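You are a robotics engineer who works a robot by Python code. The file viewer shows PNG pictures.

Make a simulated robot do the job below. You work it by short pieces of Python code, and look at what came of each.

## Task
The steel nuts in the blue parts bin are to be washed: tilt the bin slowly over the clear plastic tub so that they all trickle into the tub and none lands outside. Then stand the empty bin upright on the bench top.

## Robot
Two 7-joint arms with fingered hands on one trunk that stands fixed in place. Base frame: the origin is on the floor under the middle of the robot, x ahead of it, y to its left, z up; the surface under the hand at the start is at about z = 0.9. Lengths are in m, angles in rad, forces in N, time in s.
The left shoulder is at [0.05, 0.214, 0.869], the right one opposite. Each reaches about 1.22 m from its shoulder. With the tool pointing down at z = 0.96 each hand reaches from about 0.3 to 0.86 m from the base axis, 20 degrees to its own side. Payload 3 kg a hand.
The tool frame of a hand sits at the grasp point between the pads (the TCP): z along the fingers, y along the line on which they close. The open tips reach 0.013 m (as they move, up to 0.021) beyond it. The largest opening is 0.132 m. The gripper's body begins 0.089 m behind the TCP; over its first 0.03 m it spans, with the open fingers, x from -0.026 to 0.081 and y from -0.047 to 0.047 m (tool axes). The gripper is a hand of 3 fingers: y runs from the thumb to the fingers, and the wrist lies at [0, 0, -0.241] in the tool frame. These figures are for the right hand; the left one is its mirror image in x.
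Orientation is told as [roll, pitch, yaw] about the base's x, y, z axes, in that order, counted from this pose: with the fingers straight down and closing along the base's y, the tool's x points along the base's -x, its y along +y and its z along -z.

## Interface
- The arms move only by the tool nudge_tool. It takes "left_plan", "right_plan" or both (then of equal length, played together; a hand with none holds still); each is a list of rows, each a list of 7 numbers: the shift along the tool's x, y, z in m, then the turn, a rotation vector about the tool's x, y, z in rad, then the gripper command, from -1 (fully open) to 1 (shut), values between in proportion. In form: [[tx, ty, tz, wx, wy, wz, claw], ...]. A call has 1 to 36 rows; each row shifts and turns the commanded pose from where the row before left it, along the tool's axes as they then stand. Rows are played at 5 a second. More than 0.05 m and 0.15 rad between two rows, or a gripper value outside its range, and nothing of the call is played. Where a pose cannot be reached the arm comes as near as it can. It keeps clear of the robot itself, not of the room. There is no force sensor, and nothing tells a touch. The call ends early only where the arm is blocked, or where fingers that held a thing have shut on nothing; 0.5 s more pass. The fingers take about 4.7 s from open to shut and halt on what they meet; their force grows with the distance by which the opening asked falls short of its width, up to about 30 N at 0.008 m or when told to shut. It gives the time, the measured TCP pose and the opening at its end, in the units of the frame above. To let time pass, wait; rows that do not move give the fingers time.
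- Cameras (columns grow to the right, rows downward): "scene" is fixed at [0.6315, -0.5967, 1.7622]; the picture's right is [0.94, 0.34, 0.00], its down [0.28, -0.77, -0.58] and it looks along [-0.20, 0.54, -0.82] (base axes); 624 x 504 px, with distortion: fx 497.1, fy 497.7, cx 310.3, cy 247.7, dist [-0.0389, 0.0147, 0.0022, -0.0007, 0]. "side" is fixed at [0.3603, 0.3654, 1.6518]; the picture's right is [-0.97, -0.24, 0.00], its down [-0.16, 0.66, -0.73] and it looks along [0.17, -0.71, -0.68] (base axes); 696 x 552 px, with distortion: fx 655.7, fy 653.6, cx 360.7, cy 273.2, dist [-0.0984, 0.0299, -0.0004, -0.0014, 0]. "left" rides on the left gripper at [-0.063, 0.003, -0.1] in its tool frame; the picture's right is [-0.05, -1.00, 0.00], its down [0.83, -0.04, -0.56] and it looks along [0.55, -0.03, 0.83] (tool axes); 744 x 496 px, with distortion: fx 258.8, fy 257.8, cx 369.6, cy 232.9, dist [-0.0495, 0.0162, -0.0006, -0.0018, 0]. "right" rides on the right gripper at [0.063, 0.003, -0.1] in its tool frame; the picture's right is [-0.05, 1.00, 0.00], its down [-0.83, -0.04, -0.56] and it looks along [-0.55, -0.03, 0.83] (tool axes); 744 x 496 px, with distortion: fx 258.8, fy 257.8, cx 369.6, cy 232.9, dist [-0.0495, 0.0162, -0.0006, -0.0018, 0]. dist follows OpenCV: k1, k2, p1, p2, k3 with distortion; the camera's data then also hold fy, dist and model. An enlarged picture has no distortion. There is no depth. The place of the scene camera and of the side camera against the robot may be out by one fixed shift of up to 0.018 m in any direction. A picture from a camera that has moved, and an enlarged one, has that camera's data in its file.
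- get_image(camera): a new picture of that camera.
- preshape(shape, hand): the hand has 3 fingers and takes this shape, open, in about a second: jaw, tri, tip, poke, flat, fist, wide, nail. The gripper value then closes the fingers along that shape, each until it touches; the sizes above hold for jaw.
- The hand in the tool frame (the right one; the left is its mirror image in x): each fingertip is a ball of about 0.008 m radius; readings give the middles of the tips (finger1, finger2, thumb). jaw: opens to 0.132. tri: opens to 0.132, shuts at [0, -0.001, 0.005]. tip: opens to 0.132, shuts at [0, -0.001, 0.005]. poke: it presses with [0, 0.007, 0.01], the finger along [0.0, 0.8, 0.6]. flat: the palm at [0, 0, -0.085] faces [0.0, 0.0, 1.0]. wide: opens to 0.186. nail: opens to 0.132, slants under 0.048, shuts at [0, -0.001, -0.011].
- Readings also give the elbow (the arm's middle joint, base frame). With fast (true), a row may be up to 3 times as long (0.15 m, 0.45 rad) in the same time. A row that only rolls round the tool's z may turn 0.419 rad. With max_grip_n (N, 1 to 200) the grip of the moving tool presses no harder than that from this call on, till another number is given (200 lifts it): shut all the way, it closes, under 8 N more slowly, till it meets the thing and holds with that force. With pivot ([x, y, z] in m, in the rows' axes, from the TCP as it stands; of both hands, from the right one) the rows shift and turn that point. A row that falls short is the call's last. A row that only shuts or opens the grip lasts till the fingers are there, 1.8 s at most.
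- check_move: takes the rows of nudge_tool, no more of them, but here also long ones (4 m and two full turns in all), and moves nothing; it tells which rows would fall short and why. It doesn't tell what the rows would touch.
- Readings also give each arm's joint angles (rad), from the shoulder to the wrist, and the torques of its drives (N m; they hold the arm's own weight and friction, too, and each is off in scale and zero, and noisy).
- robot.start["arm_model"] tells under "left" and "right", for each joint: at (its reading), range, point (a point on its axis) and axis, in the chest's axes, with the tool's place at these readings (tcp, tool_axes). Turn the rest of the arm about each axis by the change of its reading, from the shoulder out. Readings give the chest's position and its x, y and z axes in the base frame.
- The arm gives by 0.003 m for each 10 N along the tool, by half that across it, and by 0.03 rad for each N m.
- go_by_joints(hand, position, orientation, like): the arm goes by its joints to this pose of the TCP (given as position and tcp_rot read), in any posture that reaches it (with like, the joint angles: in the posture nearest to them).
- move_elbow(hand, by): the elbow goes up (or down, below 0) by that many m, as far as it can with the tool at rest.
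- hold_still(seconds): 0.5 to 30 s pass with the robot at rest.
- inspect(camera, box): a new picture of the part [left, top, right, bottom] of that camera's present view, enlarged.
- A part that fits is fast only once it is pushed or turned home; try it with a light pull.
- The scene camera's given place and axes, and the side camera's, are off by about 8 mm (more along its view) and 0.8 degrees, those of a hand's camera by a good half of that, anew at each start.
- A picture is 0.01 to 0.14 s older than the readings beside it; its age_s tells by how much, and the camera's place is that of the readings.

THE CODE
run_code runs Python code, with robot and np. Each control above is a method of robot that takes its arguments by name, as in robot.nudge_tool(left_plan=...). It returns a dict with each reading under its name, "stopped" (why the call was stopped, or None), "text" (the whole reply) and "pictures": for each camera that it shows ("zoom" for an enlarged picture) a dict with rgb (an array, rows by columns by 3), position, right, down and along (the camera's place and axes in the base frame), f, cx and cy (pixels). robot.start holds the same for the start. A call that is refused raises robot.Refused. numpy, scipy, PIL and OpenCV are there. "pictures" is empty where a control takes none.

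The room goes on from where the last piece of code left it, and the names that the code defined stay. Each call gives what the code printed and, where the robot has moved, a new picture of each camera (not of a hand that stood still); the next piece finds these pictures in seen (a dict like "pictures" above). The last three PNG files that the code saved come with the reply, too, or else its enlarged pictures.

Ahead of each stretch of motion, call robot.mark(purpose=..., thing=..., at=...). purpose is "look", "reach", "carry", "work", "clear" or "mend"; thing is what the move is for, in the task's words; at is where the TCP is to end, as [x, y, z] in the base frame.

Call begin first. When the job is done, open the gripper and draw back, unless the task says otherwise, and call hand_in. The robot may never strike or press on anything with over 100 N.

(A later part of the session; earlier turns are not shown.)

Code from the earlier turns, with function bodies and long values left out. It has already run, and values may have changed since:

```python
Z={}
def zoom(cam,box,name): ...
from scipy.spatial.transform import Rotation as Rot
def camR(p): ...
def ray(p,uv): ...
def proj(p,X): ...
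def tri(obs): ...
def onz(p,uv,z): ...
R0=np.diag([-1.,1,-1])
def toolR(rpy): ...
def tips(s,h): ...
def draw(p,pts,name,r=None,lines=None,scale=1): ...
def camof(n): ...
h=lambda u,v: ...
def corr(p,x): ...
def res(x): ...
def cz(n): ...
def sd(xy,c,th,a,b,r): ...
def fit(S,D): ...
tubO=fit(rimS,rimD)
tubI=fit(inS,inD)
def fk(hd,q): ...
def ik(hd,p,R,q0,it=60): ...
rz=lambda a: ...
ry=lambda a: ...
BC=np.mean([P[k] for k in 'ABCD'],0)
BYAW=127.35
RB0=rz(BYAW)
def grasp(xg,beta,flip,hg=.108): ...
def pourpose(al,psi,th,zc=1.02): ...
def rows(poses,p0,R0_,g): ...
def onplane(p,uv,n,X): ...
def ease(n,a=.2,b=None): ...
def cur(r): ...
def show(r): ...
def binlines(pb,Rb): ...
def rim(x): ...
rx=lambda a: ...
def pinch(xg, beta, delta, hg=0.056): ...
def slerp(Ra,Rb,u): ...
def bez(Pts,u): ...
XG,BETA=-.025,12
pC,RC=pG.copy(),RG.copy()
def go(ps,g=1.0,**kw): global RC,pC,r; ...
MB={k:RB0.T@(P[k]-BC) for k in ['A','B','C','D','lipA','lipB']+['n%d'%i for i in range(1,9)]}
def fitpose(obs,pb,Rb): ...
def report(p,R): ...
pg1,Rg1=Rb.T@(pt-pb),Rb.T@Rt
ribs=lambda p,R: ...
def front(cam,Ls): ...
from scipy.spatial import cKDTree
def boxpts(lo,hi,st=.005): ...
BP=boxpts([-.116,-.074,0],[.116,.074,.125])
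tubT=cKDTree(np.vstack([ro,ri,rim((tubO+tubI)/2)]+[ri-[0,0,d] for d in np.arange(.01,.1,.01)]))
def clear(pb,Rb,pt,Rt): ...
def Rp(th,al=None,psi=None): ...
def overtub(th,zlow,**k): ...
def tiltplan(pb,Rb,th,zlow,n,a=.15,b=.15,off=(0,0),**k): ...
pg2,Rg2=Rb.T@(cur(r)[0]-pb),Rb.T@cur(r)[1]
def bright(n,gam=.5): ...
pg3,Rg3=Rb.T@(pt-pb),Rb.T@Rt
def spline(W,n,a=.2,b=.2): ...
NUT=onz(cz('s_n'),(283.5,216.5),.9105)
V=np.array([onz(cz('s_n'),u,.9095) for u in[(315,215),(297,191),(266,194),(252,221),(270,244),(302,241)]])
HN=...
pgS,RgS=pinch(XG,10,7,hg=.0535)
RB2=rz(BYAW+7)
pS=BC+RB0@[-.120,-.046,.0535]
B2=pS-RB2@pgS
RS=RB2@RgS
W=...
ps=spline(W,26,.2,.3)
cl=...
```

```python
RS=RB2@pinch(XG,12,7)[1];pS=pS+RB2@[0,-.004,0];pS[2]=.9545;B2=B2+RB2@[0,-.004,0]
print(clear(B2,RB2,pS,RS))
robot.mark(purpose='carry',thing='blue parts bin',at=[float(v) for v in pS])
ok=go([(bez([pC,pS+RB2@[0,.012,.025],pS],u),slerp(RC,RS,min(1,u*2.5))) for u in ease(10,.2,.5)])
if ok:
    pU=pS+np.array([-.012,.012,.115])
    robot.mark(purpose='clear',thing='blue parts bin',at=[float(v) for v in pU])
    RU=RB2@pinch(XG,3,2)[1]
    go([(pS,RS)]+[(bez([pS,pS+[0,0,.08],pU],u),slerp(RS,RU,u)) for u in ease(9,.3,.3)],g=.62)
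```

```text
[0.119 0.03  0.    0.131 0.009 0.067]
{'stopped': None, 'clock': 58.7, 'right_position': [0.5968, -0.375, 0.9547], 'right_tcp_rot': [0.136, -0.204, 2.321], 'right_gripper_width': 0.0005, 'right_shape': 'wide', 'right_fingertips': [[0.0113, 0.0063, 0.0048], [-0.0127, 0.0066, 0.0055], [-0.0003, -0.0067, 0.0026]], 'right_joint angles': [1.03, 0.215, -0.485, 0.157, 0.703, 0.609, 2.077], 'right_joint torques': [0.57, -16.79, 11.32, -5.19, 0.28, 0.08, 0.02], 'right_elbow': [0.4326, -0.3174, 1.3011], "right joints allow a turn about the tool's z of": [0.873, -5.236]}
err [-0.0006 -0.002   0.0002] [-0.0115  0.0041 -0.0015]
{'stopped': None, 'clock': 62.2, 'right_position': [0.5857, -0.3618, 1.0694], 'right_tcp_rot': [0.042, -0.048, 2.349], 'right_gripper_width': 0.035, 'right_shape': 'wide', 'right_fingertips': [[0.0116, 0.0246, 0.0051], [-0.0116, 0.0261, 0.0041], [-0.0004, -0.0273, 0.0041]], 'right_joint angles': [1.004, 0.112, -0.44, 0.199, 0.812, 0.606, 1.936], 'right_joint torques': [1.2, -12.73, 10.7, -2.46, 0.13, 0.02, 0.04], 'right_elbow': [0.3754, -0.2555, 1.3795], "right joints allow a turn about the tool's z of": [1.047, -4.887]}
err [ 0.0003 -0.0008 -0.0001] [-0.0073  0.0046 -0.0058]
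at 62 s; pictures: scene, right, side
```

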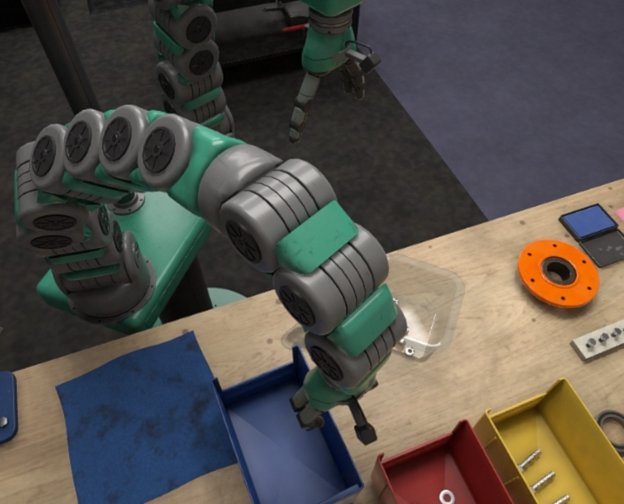

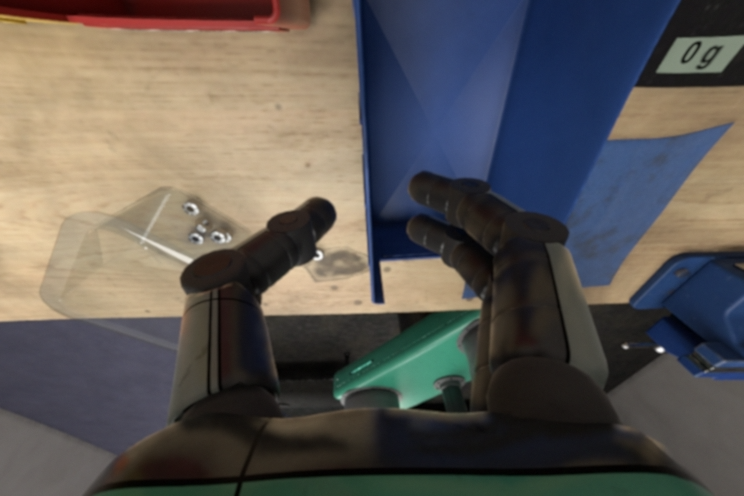

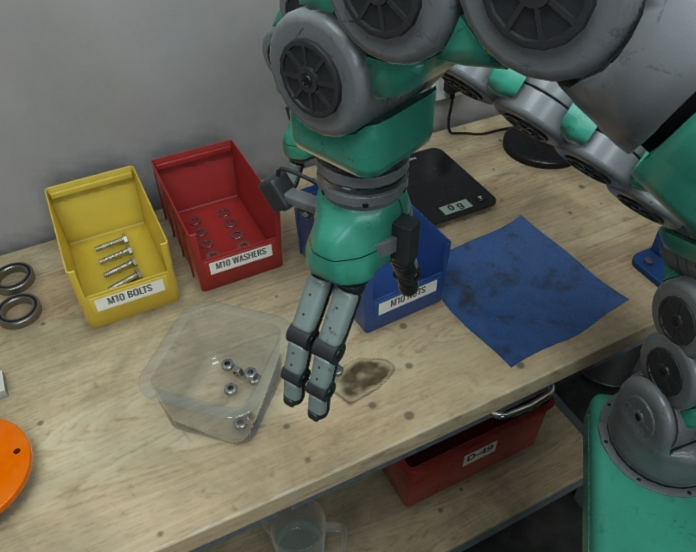

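```python
NR=rz(145.5)@R0
pN=np.r_[NUT[:2],.985]
robot.mark(purpose='mend',thing='stray steel nut',at=[float(NUT[0]),float(NUT[1]),.90])
r=robot.preshape(shape='nail',hand='right');show(r)
n=21
ps=[(bez([pC,np.r_[NUT[:2],1.075],np.r_[NUT[:2],1.07],pN],u),slerp(RC,NR,min(1,u*1.4))) for u in ease(n,.3,.3)]
g=np.minimum(.59,-1+np.arange(1,n+1)*.09)
go(ps,g=g)
zoom('right',[220,60,560,330],'r_n');zoom('scene',[195,335,385,504],'s_8');zoom('side',[280,170,470,340],'d_8')
```

```text
{'stopped': None, 'clock': 63.1, 'right_position': [0.5856, -0.3618, 1.0696], 'right_tcp_rot': [0.042, -0.048, 2.349], 'right_gripper_width': 0.1318, 'right_shape': 'nail', 'right_fingertips': [[0.0117, 0.0734, 0.0048], [-0.0116, 0.0729, 0.0059], [-0.0002, -0.0729, 0.0052]], 'right_joint angles': [1.004, 0.112, -0.44, 0.199, 0.812, 0.606, 1.936], 'right_joint torques': [0.91, -11.91, 10.54, -3.03, 0.13, 0.05, 0.02], 'right_elbow': [0.3754, -0.2555, 1.3795]}
{'stopped': None, 'clock': 67.8, 'right_position': [0.5216, -0.1971, 0.9832], 'right_tcp_rot': [0.009, -0.005, 2.541], 'right_gripper_width': 0.0259, 'right_shape': 'nail', 'right_fingertips': [[0.0119, 0.0214, -0.0112], [-0.0115, 0.0209, -0.0115], [0.0002, -0.0237, -0.0123]], 'right_joint angles': [0.45, 0.026, -0.518, 0.401, 1.031, 0.492, 1.686], 'right_joint torques': [0.74, -10.76, 7.89, -2.53, 0.25, 0.18, 0.01], 'right_elbow': [0.3132, -0.0843, 1.3498], "right joints allow a turn about the tool's z of": [1.396, -5.585]}
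err [-0.0021 -0.0025 -0.0018] [-0.009  -0.005  -0.0016]
r_n (500, 744, 3) {'position': array([ 0.5746, -0.2341,  1.0842]), 'right': array([-0.6044, -0.7966,  0.0098]), 'down': array([-0.6579,  0.506 ,  0.5578]), 'along': array([-0.4493,  0.3307, -0.8299]), 'f': 461.3, 'cx': 332.0, 'cy': 320.8, 'age_s': 0.018}
s_8 (503, 624, 3) {'position': array([ 0.6315, -0.5967,  1.7622]), 'right': array([0.9398, 0.3418, 0.    ]), 'down': array([ 0.2792, -0.7678, -0.5767]), 'along': array([-0.1971,  0.542 , -0.817 ]), 'f': 1465.5, 'cx': 372.1, 'cy': -257.1, 'age_s': 0.045}
d_8 (549, 696, 3) {'position': array([0.3603, 0.3654, 1.6518]), 'right': array([-0.9719, -0.2353,  0.    ]), 'down': array([-0.1601,  0.6611, -0.733 ]), 'along': array([ 0.1725, -0.7124, -0.6802]), 'f': 2099.8, 'cx': 301.4, 'cy': 333.4, 'age_s': 0.029}
at 68 s; pictures: scene, right, side, r_n.png, s_8.png, d_8.png
```

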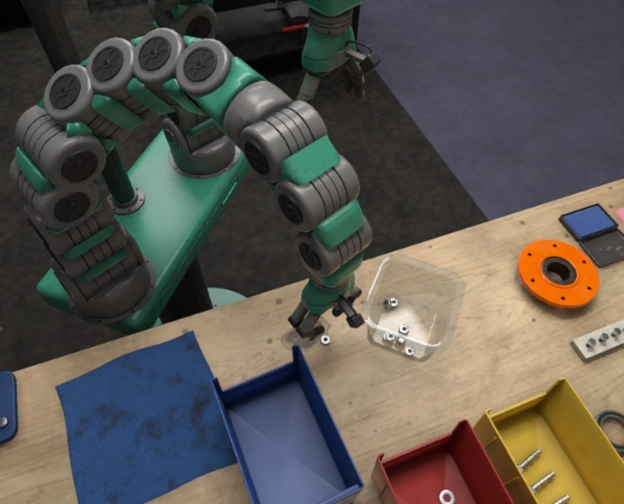

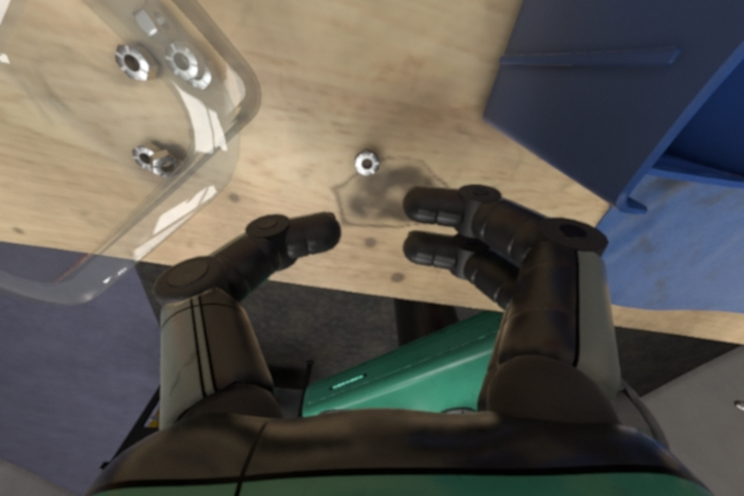

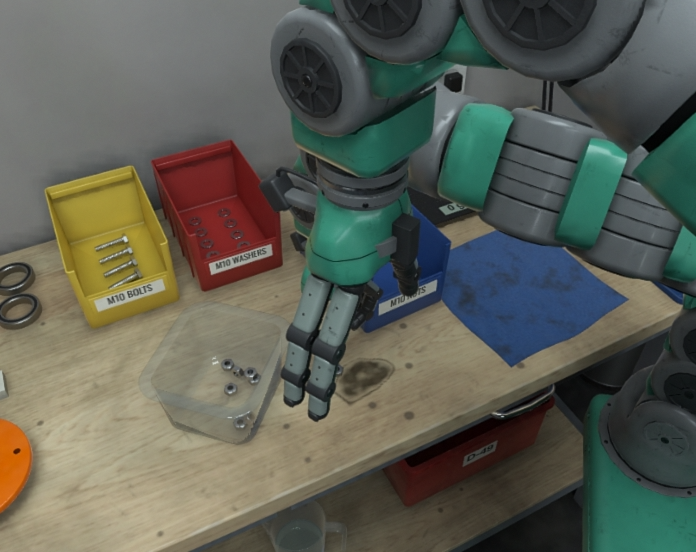

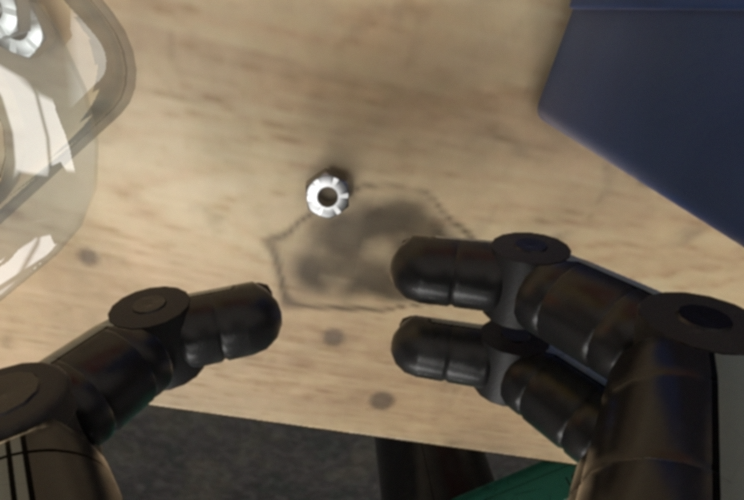

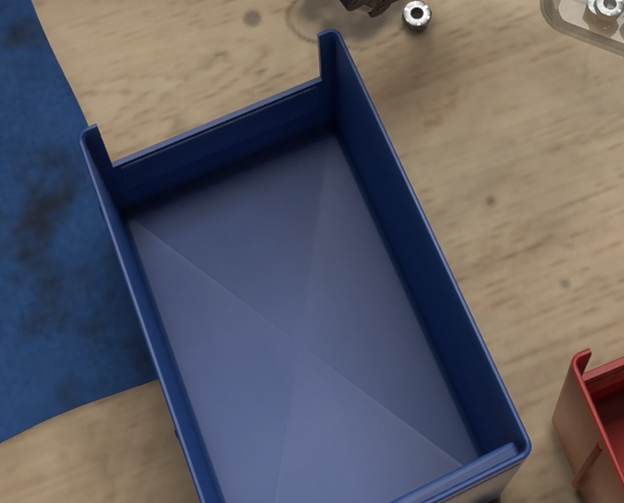

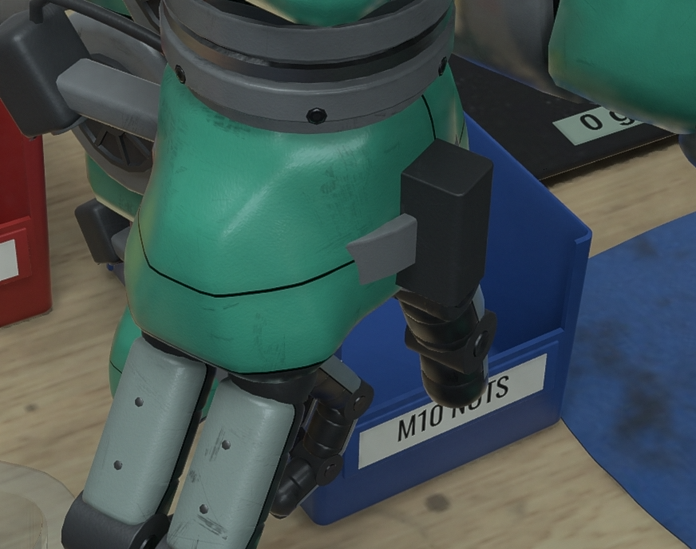

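```python
B2,RB2=fitpose([('s_8','A',(83,131)),('s_8','B',(336,31)),('s_8','D',(527,451)),('s_8','lipA',(113,163)),('s_8','lipB',(321,78)),('d_8','A',(589,231)),('d_8','lipA',(563,328)),('d_8','bB',(324,525)),('d_8','bA',(559,421))],B2,RB2)
print(B2,Rot.from_matrix(RB2).as_euler('xyz',degrees=True))
print('nut',NUT,onz(cz('r_n'),(328,197),.9105),tri([(cz('r_n'),(328,197)),(cz('s_n'),(283.5,216.5))]))
pt,Rt=cur(r);Z['r_9']=seen['right']
for n,uv,x in [('pip out',(607,241),.020),('tpip out',(155,285),.009),('f1 tip',h(2*404,2*204),.012),('th tip',(341,232),0)]:
    print(n,Rt.T@(onplane(cz('r_9'),uv,Rt[:,0],pt+Rt[:,0]*x)-pt))
HN=np.vstack([boxpts([-.022,0,-.055],[.022,.068,-.028],.004),boxpts([-.011,-.068,-.055],[.011,0,-.028],.004),boxpts([-.022,0,-.1],[.022,.058,-.055],.004),boxpts([-.011,-.058,-.1],[.011,0,-.055],.004),boxpts([-.026,-.047,-.17],[.026,.047,-.089],.005),boxpts([-.07,-.015,-.165],[.085,.016,-.097],.005),boxpts([-.06,-.06,-.29],[.06,.06,-.17],.01)])
bt=cKDTree(BP@RB2.T+B2)
for yaw in(135,140,145.5,150,155):
    d=np.array([(bt.query(H)[0].min(),tubT.query(H)[0].min()) for H in[HN@(rz(yaw)@R0).T+np.r_[NUT[:2],z] for z in np.arange(.9,.99,.01)]])
    print(yaw,np.round(d.T,3))
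draw(cz('r_9'),[NUT],'a',r=.008,lines=front(cz('r_9'),binlines(B2,RB2)+[rim(tubO),rim(tubI)]),scale=2)
```

```text
res [-0.1 -0.  -0.1  0.   0.1  0.1 -0.1 -0.2 -0.8 -0.  -0.2  0.2 -0.2 -0.2 -0.8  0.3  0.2 -0.2]
tcp in bin [ 0.1544 -0.1406  0.0815] delta,-beta,twist [ 0.0422  0.086  11.6687]
tilt 0.583059945345105 psi -116.72665136258144 al 17.19397073205516 A [ 0.3966 -0.3727  1.0282] lipA [ 0.4028 -0.367   0.9725]
[ 0.5266 -0.4061  0.9023] [  0.5208  -0.2622 133.9194]
nut [ 0.5237 -0.1946  0.9105] [ 0.5257 -0.1957  0.9105] (array([ 0.5246, -0.195 ,  0.91  ]), [np.float64(1.1), np.float64(1.1)])
pip out [ 0.02    0.0663 -0.0521]
tpip out [ 0.009  -0.0721 -0.0516]
f1 tip [ 0.012   0.0126 -0.0089]
th tip [ 0.     -0.0161 -0.0112]
135 [[0.015 0.015 0.016 0.016 0.016 0.016 0.016 0.016 0.016]
 [0.003 0.003 0.003 0.003 0.003 0.002 0.002 0.003 0.008]]
140 [[0.011 0.011 0.011 0.011 0.011 0.011 0.011 0.011 0.011]
 [0.004 0.004 0.006 0.006 0.005 0.001 0.002 0.003 0.008]]
145.5 [[0.009 0.009 0.009 0.009 0.009 0.008 0.008 0.008 0.008]
 [0.005 0.005 0.01  0.01  0.007 0.004 0.005 0.005 0.009]]
150 [[0.01  0.01  0.01  0.01  0.01  0.01  0.01  0.01  0.01 ]
 [0.006 0.006 0.01  0.013 0.01  0.009 0.009 0.009 0.012]]
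155 [[0.011 0.011 0.011 0.011 0.011 0.011 0.011 0.011 0.011]
 [0.008 0.008 0.012 0.017 0.015 0.014 0.014 0.014 0.016]]
at 68 s; pictures: a.png
```

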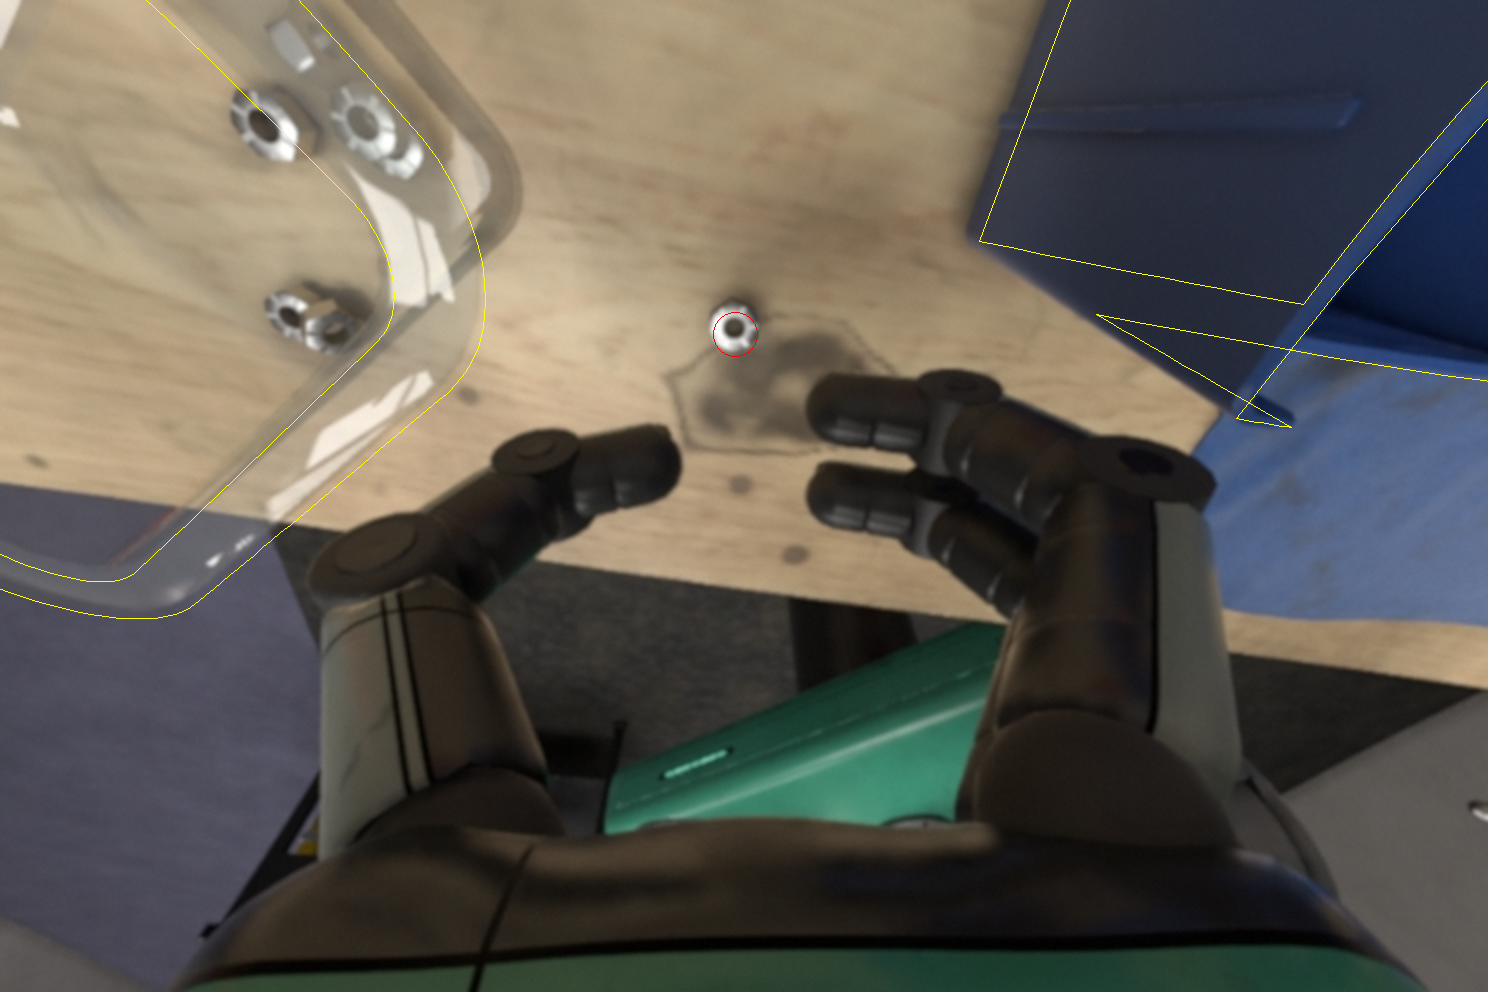

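```python
NR=rz(152)@R0;NUT=np.array([.5245,-.195,.91])
pN=np.r_[NUT[:2],.907]+NR[:,1]*.0012+[.001,.001,0]
robot.mark(purpose='mend',thing='stray steel nut',at=[float(pN[0]),float(pN[1]),.90])
go([(bez([pC,np.r_[pC[:2],.94],pN],u),slerp(RC,NR,min(1,u*3))) for u in ease(11,.3,.5)],g=.59)
zoom('right',[270,150,490,300],'r_n2')
```

```text
{'stopped': None, 'clock': 70.3, 'right_position': [0.5222, -0.1983, 0.9061], 'right_tcp_rot': [0.004, 0.003, 2.658], 'right_gripper_width': 0.0266, 'right_shape': 'nail', 'right_fingertips': [[0.0119, 0.0214, -0.0112], [-0.0123, 0.0217, -0.0112], [0.0002, -0.0237, -0.0123]], 'right_joint angles': [0.307, 0.07, -0.503, 0.457, 1.065, 0.41, 1.517], 'right_joint torques': [0.94, -12.89, 6.19, -2.24, 0.24, 0.07, 0.06], 'right_elbow': [0.3358, -0.0847, 1.3169], "right joints allow a turn about the tool's z of": [1.396, -5.585]}
err [-0.0027 -0.0032 -0.0009] [-0.004   0.003  -0.0051]
r_n2 (500, 744, 3) {'position': array([ 0.578 , -0.2298,  1.0071]), 'right': array([-0.5114, -0.8594,  0.0036]), 'down': array([-0.7138,  0.4272,  0.5548]), 'along': array([-0.4784,  0.2812, -0.8319]), 'f': 846.2, 'cx': 335.9, 'cy': 276.3, 'age_s': 0.043}
at 70 s; pictures: scene, right, side, r_n2.png
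```

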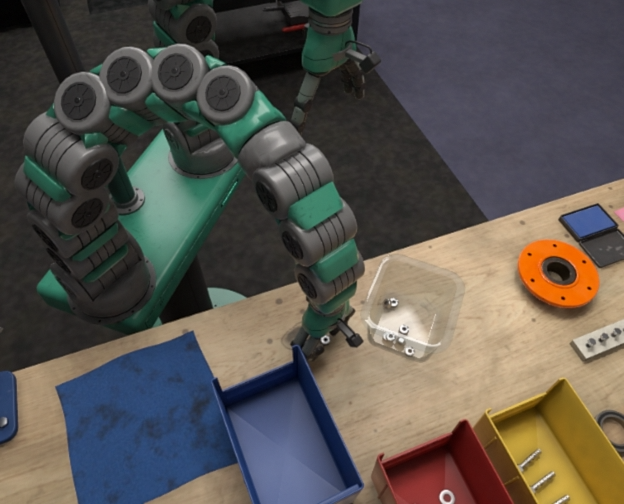

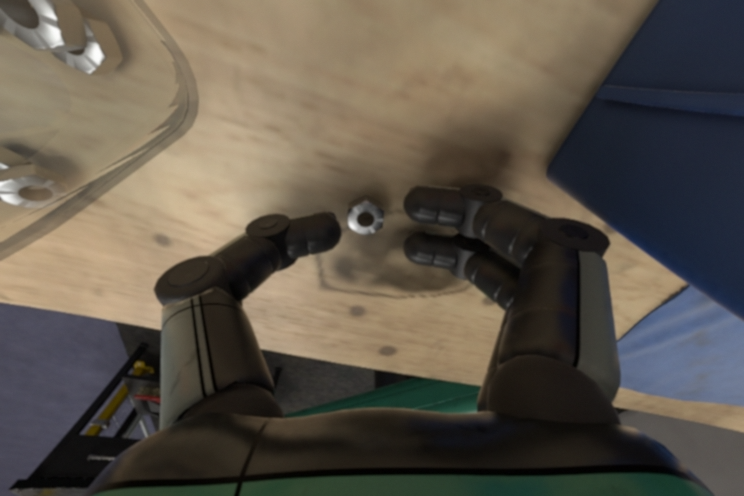

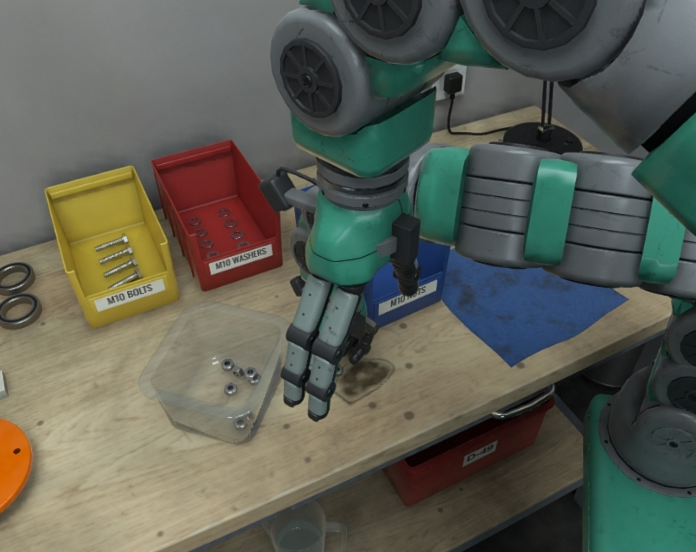

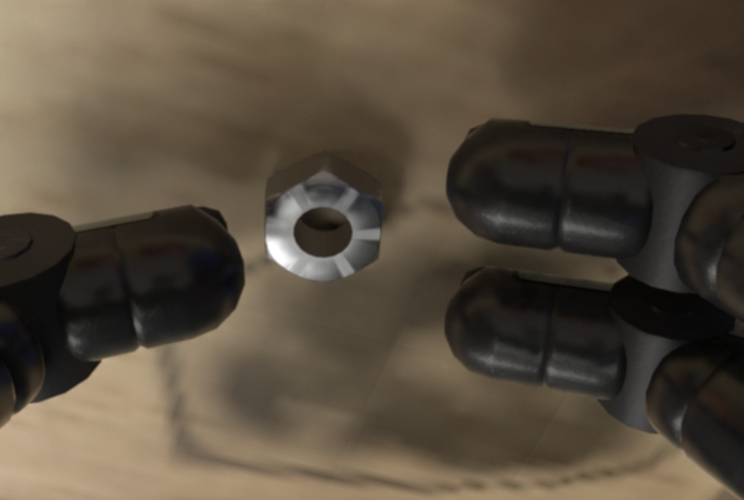

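```python
pt,Rt=cur(r)
X=onz(cz('r_n2'),(323,232),.910);print(X,Rt.T@(X-pt),tri([(cz('r_n'),(328,197)),(cz('r_n2'),(323,232))]))
for n,uv in[('th',(182,272)),('f1',(510,181)),('f2',(501,324))]: print(n,Rt.T@(onplane(cz('r_n2'),uv,Rt[:,2],pt-Rt[:,2]*.0115)-pt))
```

```text
[ 0.5258 -0.1953  0.91  ] [ 0.0018 -0.0043 -0.0039] (array([ 0.5255, -0.1954,  0.9095]), [np.float64(0.2), np.float64(0.2)])
th [ 0.0009 -0.024  -0.0115]
f1 [ 0.0128  0.0209 -0.0115]
f2 [-0.0106  0.0211 -0.0115]
at 70 s; pictures: none, as the robot has not moved
```

```python
p1=pC+RC@[.0007,-.0028,.003];p2=p1+[0,0,-.003];p3=p2+[0,0,-.0015]
go([(p1,RC),(p2,RC),(p3,RC),(p3,RC),(p3,RC)],g=[.59,.59,.59,1,1],max_grip_n=5)
zoom('right',[270,150,490,300],'r_n3')
if .008<r['right_gripper_width']<.022:
    go([(pC+np.array([-.0004,-.0004,.008])*k,RC) for k in range(1,6)],g=1.0)
    zoom('right',[270,150,490,300],'r_n4')
```

```text
{'stopped': None, 'clock': 72.7, 'right_position': [0.5257, -0.1956, 0.8992], 'right_tcp_rot': [0.004, 0.003, 2.658], 'right_gripper_width': 0.0069, 'right_shape': 'nail', 'right_fingertips': [[0.0126, 0.0101, -0.0115], [-0.0124, 0.0105, -0.0115], [-0.0003, -0.0143, -0.0112]], 'right_joint angles': [0.3, 0.075, -0.503, 0.457, 1.07, 0.403, 1.522], 'right_joint torques': [1.24, -11.71, 6.02, -1.64, 0.2, 0.13, -0.01], 'right_elbow': [0.339, -0.0839, 1.3117], "right joints allow a turn about the tool's z of": [1.396, -5.585]}
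err [-0.0012 -0.0027 -0.0003] [-0.004   0.003  -0.0051]
r_n3 (500, 744, 3) {'position': array([ 0.58  , -0.2267,  1.0003]), 'right': array([-0.5102, -0.86  ,  0.0046]), 'down': array([-0.715 ,  0.4271,  0.5534]), 'along': array([-0.478 ,  0.279 , -0.8329]), 'f': 846.2, 'cx': 335.9, 'cy': 276.3, 'age_s': 0.035}
at 73 s; pictures: scene, right, side, r_n3.png
```

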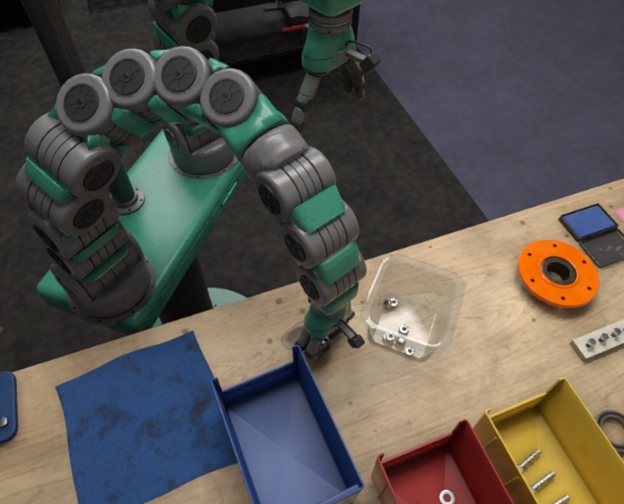

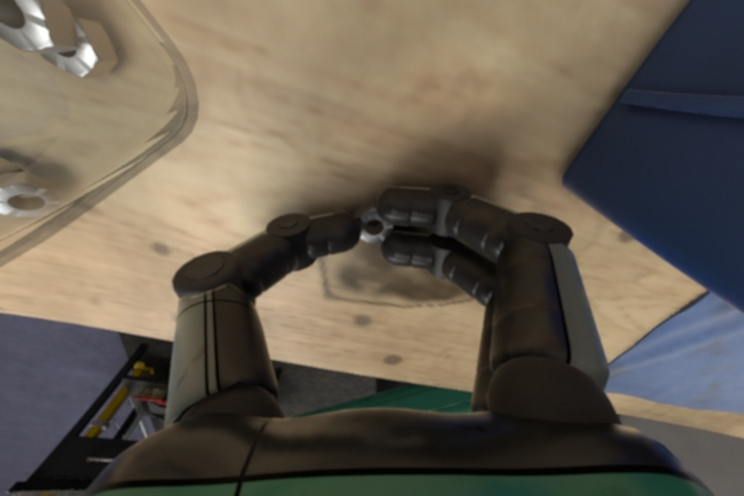

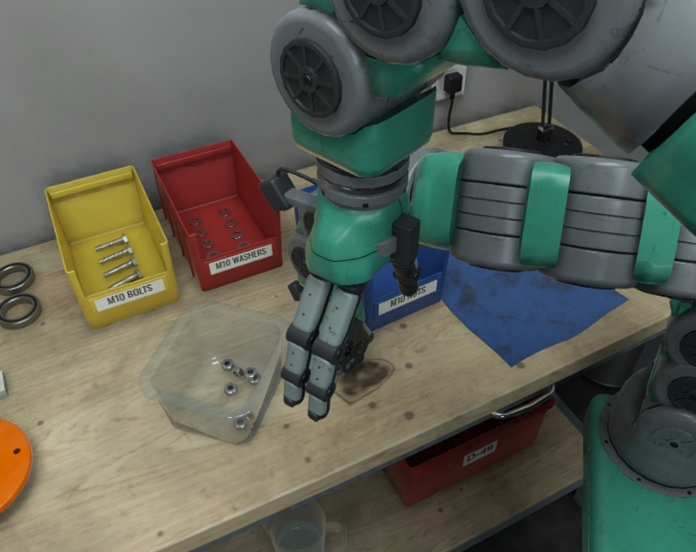

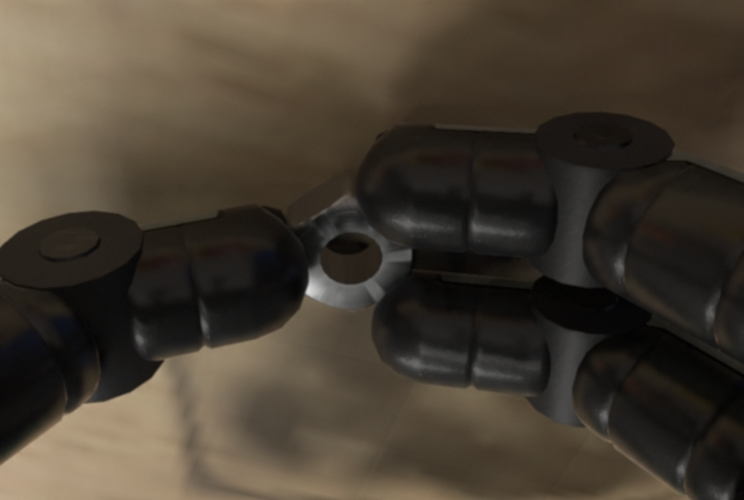

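```python
robot.mark(purpose='mend',thing='stray steel nut',at=[float(pC[0]),float(pC[1]),.93])
go([(pC+np.array([-.0005,-.0005,.008])*k,RC) for k in (.5,1.5,2.5,3.5)],g=1.0)
zoom('right',[270,150,490,300],'r_n4');zoom('scene',[275,295,365,365],'s_n4')
```

```text
{'stopped': None, 'clock': 73.9, 'right_position': [0.5244, -0.1957, 0.9274], 'right_tcp_rot': [0.004, 0.005, 2.658], 'right_gripper_width': 0.0065, 'right_shape': 'nail', 'right_fingertips': [[0.0126, 0.0101, -0.0115], [-0.0124, 0.0105, -0.0115], [-0.0003, -0.0143, -0.0112]], 'right_joint angles': [0.333, 0.058, -0.503, 0.445, 1.042, 0.429, 1.539], 'right_joint torques': [1.47, -12.05, 6.37, -1.93, 0.16, -0.14, 0.09], 'right_elbow': [0.3281, -0.0827, 1.326], "right joints allow a turn about the tool's z of": [1.396, -5.585]}
err [-0.0007 -0.001  -0.0001] [-0.004   0.005  -0.0051]
r_n4 (500, 744, 3) {'position': array([ 0.5776, -0.2274,  1.028 ]), 'right': array([-0.5108, -0.8597,  0.0037]), 'down': array([-0.7149,  0.4271,  0.5536]), 'along': array([-0.4775,  0.2802, -0.8328]), 'f': 846.2, 'cx': 335.9, 'cy': 276.3, 'age_s': 0.031}
s_n4 (503, 624, 3) {'position': array([ 0.6315, -0.5967,  1.7622]), 'right': array([0.9398, 0.3418, 0.    ]), 'down': array([ 0.2792, -0.7678, -0.5767]), 'along': array([-0.1971,  0.542 , -0.817 ]), 'f': 3440.4, 'cx': 244.5, 'cy': -317.8, 'age_s': 0.025}
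at 74 s; pictures: scene, right, side, r_n4.png, s_n4.png
```

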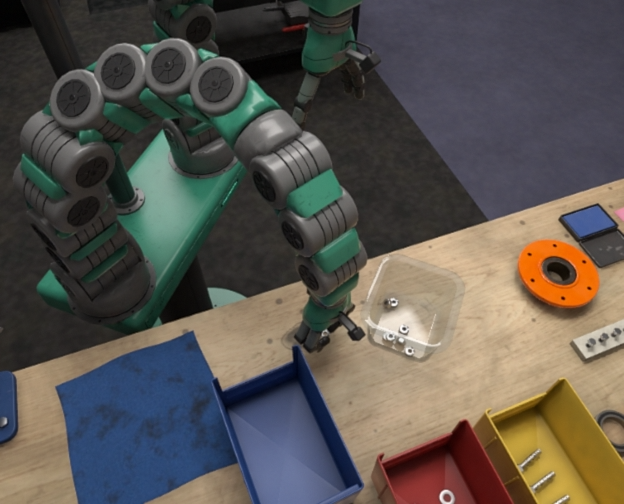

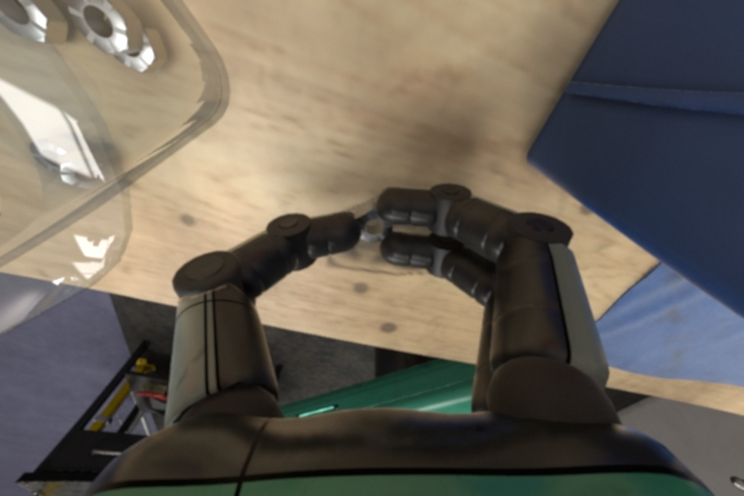

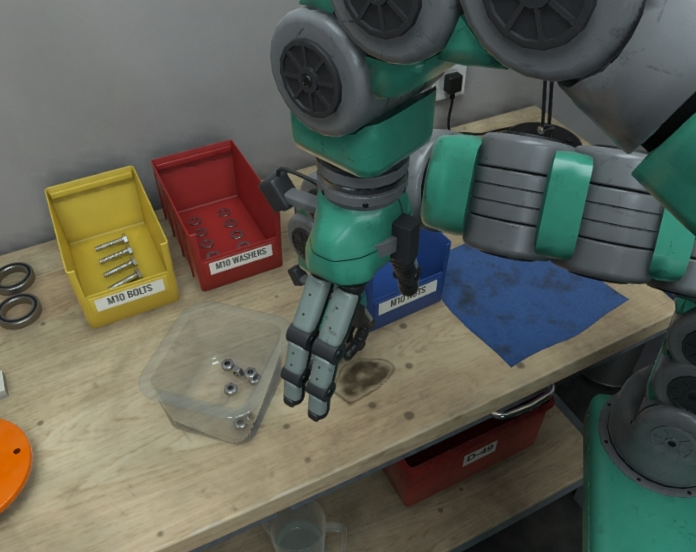

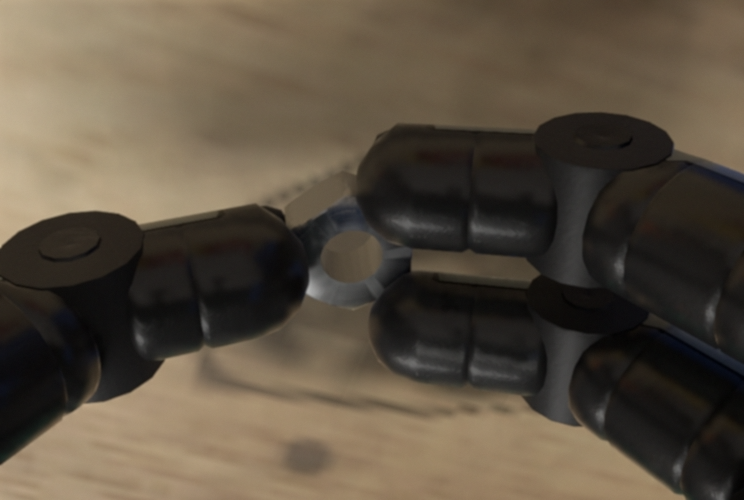

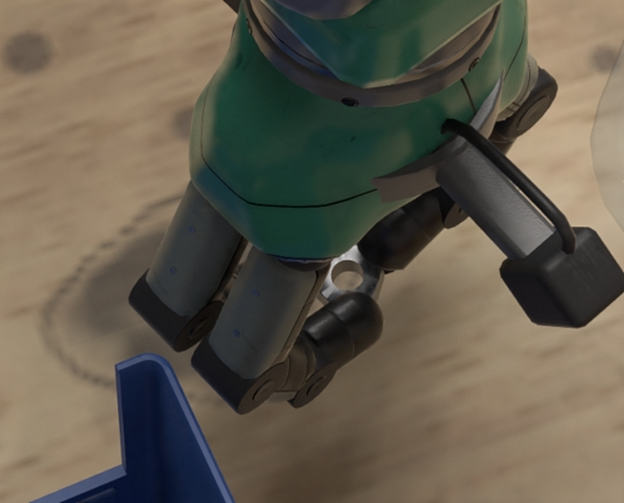

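```python
RB2=rz(133.9);B2[2]=.902;bt=cKDTree(BP[~((BP[:,2]>.124)&(np.abs(BP[:,0])<.114)&(np.abs(BP[:,1])<.072))]*[.975,.95,1]@RB2.T+B2)
HN2=np.vstack([HN,boxpts([-.02,-.045,-.03],[.02,.045,0],.005)])
pD=B2+RB2@[.028,-.002,.036];RD=rz(133.9+58)@R0
n=28;U=ease(n,.2,.25);pts=[pC,pC+[-.003,-.003,.12],pC+[-.003,-.01,.17],pD+[0,0,.17],pD+[0,0,.1],pD]
sm=lambda x:(lambda t:t*t*(3-2*t))(np.clip(x,0,1))
ps=[(bez(pts,u),slerp(RC,RD,sm((u-.15)/.55))) for u in U]
d=np.array([(bt.query(HN2@R.T+p)[0].min(),tubT.query(HN2@R.T+p)[0].min()) for p,R in ps]);print(np.round(d.T,3))
if d.min()>.0065:
    robot.mark(purpose='mend',thing='stray steel nut, back into the blue parts bin',at=[float(v) for v in pD])
    go(ps,g=1.0)
```

```text
[[0.016 0.016 0.015 0.014 0.012 0.009 0.021 0.02  0.022 0.03  0.038 0.043 0.046 0.046 0.044 0.04  0.033 0.024 0.018 0.019 0.02  0.02  0.018 0.018
  0.018 0.015 0.01  0.008]
 [0.014 0.012 0.01  0.01  0.013 0.014 0.025 0.04  0.054 0.067 0.079 0.09  0.101 0.112 0.122 0.131 0.139 0.145 0.15  0.152 0.151 0.151 0.151 0.152
  0.152 0.152 0.152 0.152]]
{'stopped': None, 'clock': 79.9, 'right_position': [0.5082, -0.387, 0.9388], 'right_tcp_rot': [0.008, -0.001, -2.935], 'right_gripper_width': 0.0056, 'right_shape': 'nail', 'right_fingertips': [[0.0114, 0.0098, -0.0096], [-0.0121, 0.01, -0.0101], [-0.0003, -0.0143, -0.0112]], 'right_joint angles': [0.59, 0.096, -0.291, 0.443, 0.621, 0.372, 0.656], 'right_joint torques': [1.13, -15.64, 4.34, -3.96, 0.21, 0.05, -0.02], 'right_elbow': [0.3508, -0.2489, 1.37], "right joints allow a turn about the tool's z of": [2.443, -4.538]}
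err [-0.0004 -0.0025  0.0008] [-0.008  -0.001   0.0011]
at 80 s; pictures: scene, right, side
```

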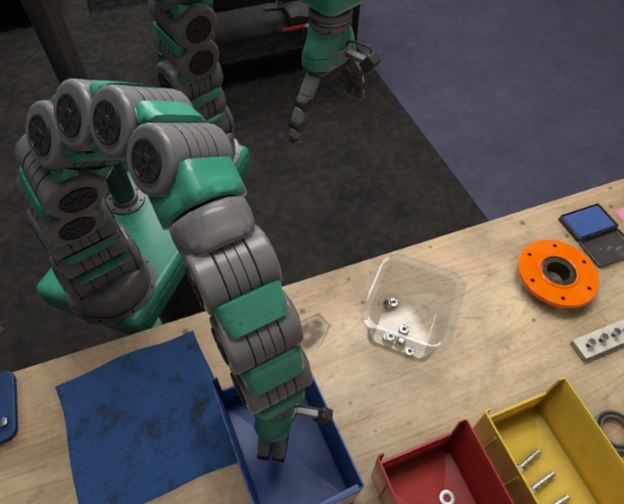

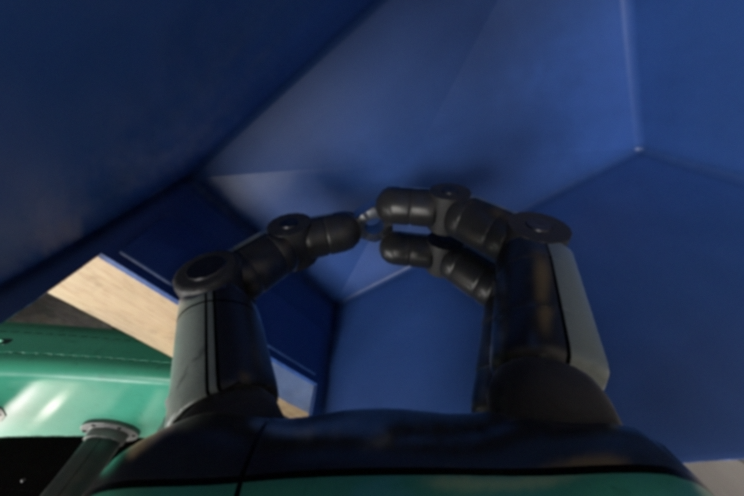

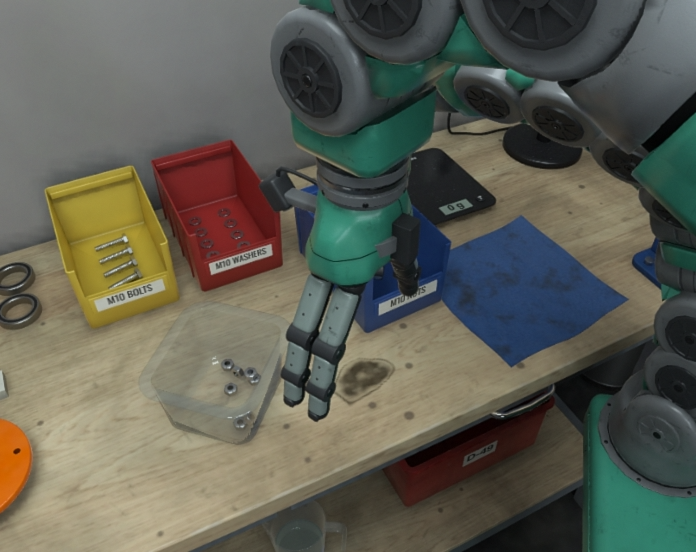

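```python
pg,Rg=pinch(XG,12,6,hg=.054);pg[1]=-.0705
pG2,RG2=B2+RB2@pg+[.0005,.0015,0],RB2@Rg
print(clear(B2,RB2,pG2,RG2))
pU=np.r_[pG2[:2],1.06]
U=ease(16,.25,.3)
ps=[(pC,RC)]+[(bez([pC,pC+[0,0,.11],pC+[0,0,.14],pU],u),slerp(RC,RB2@pinch(XG,6,3)[1],sm((u-.3)/.7))) for u in U]
print(np.round([bt.query(HN2@R.T+p)[0].min() for p,R in ps],3))
robot.mark(purpose='mend',thing='stray steel nut, let go in the blue parts bin',at=[float(v) for v in pU])
go(ps,g=.62)
```

```text
[0.121 0.034 0.    0.133 0.013 0.07 ]
[0.008 0.012 0.018 0.018 0.018 0.021 0.024 0.022 0.025 0.029 0.033 0.035 0.035 0.034 0.032 0.031 0.031]
Traceback (most recent call last):
  File "code44", line 10, in <module>
    go(ps,g=.62)
    ~~^^^^^^^^^^
  File "code17", line 7, in go
    r=robot.nudge_tool(right_plan=pl_,**kw);show(r)
Refused: row 10 steps farther than a row can; nothing moved
at 80 s; pictures: scene, side
```

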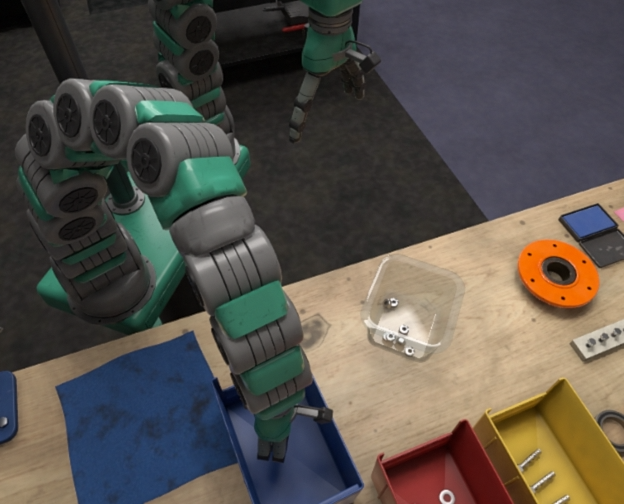

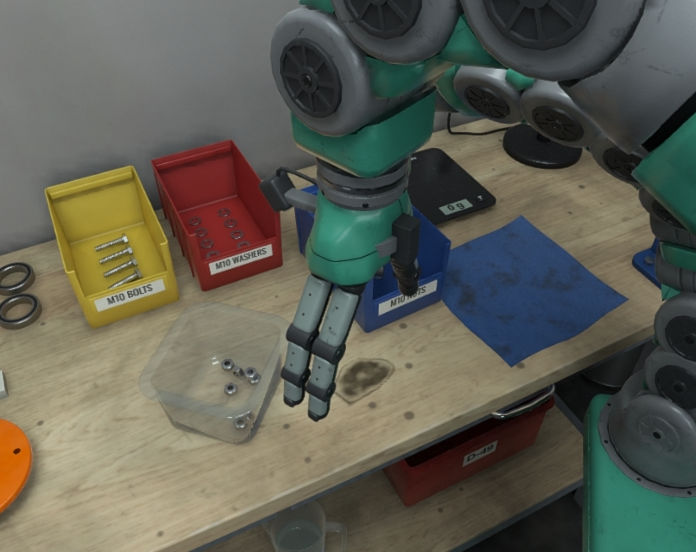

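```python
U=ease(22,.2,.25)
ps=[(pC,RC)]+[(bez([pC,pC+[0,0,.11],pC+[0,0,.14],pU],u),slerp(RC,RB2@pinch(XG,6,3)[1],sm((u-.28)/.72))) for u in U]
go(ps,g=.62)
```

```text
{'stopped': None, 'clock': 85.7, 'right_position': [0.5942, -0.3745, 1.0604], 'right_tcp_rot': [0.06, -0.105, 2.332], 'right_gripper_width': 0.024, 'right_shape': 'nail', 'right_fingertips': [[0.0123, 0.0202, -0.0112], [-0.0116, 0.0201, -0.0107], [0.0002, -0.0214, -0.0115]], 'right_joint angles': [0.909, 0.164, -0.375, 0.182, 0.646, 0.62, 2.011], 'right_joint torques': [0.62, -15.49, 9.18, -3.57, 0.17, 0.14, 0.0], 'right_elbow': [0.396, -0.2937, 1.3755], "right joints allow a turn about the tool's z of": [0.873, -5.236]}
err [-0.001  -0.0008  0.0004] [-0.0074 -0.0004 -0.0005]
at 86 s; pictures: scene, right, side
```

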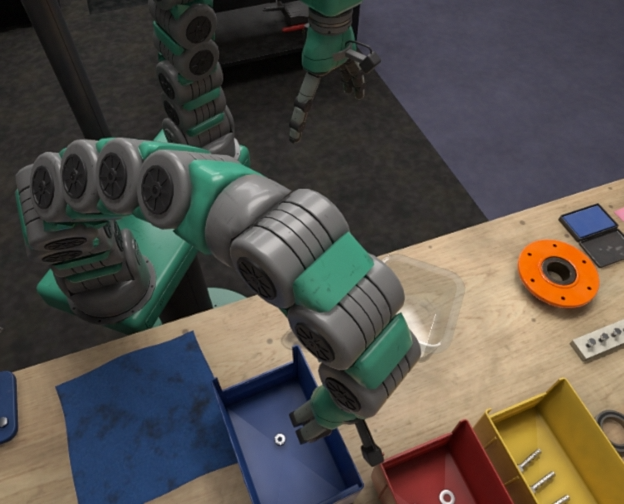

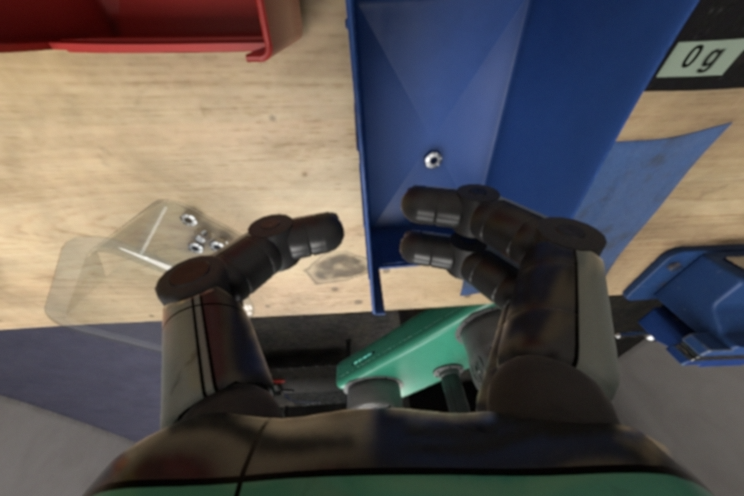

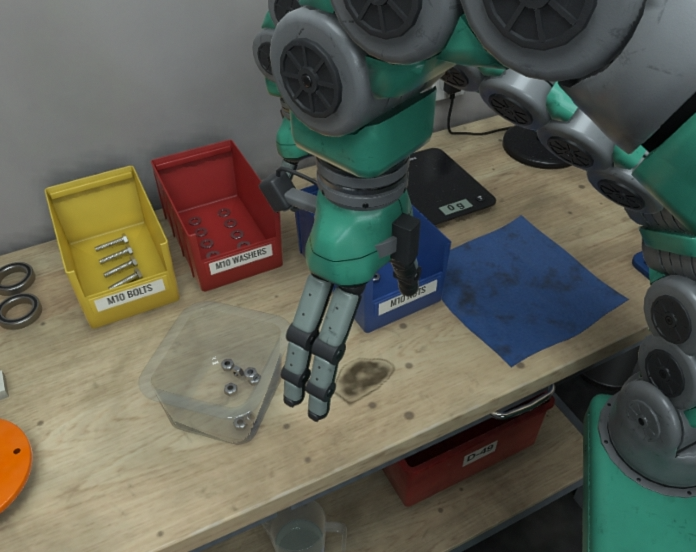

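```python
robot.mark(purpose='mend',thing='blue parts bin, gripped again for the last nut',at=[float(v) for v in pG2])
r=robot.preshape(shape='jaw',hand='right')
n=17;U=ease(n,.5,.35)
ps=[(pC+(pG2-pC)*u,slerp(RC,RG2,min(1,u*1.5))) for u in U]+[(pG2,RG2)]*2
g=list(np.minimum(.5,-1+np.arange(1,n+1)*.09))+[1,1]
go(ps,g=g,max_grip_n=200)
```

```text
{'stopped': None, 'clock': 92.0, 'right_position': [0.5958, -0.3739, 0.9555], 'right_tcp_rot': [0.114, -0.209, 2.315], 'right_gripper_width': 0.0003, 'right_shape': 'jaw', 'right_fingertips': [[0.0126, 0.006, 0.0033], [-0.0125, 0.007, 0.0047], [-0.0007, -0.0075, 0.0031]], 'right_joint angles': [0.932, 0.211, -0.435, 0.19, 0.654, 0.592, 2.035], 'right_joint torques': [1.45, -17.38, 9.92, -3.71, 0.05, 0.58, 0.07], 'right_elbow': [0.433, -0.3134, 1.3098], "right joints allow a turn about the tool's z of": [0.873, -5.236]}
err [ 0.0006 -0.0002 -0.0005] [-0.007  -0.0007 -0.0003]
at 92 s; pictures: scene, right, side
```

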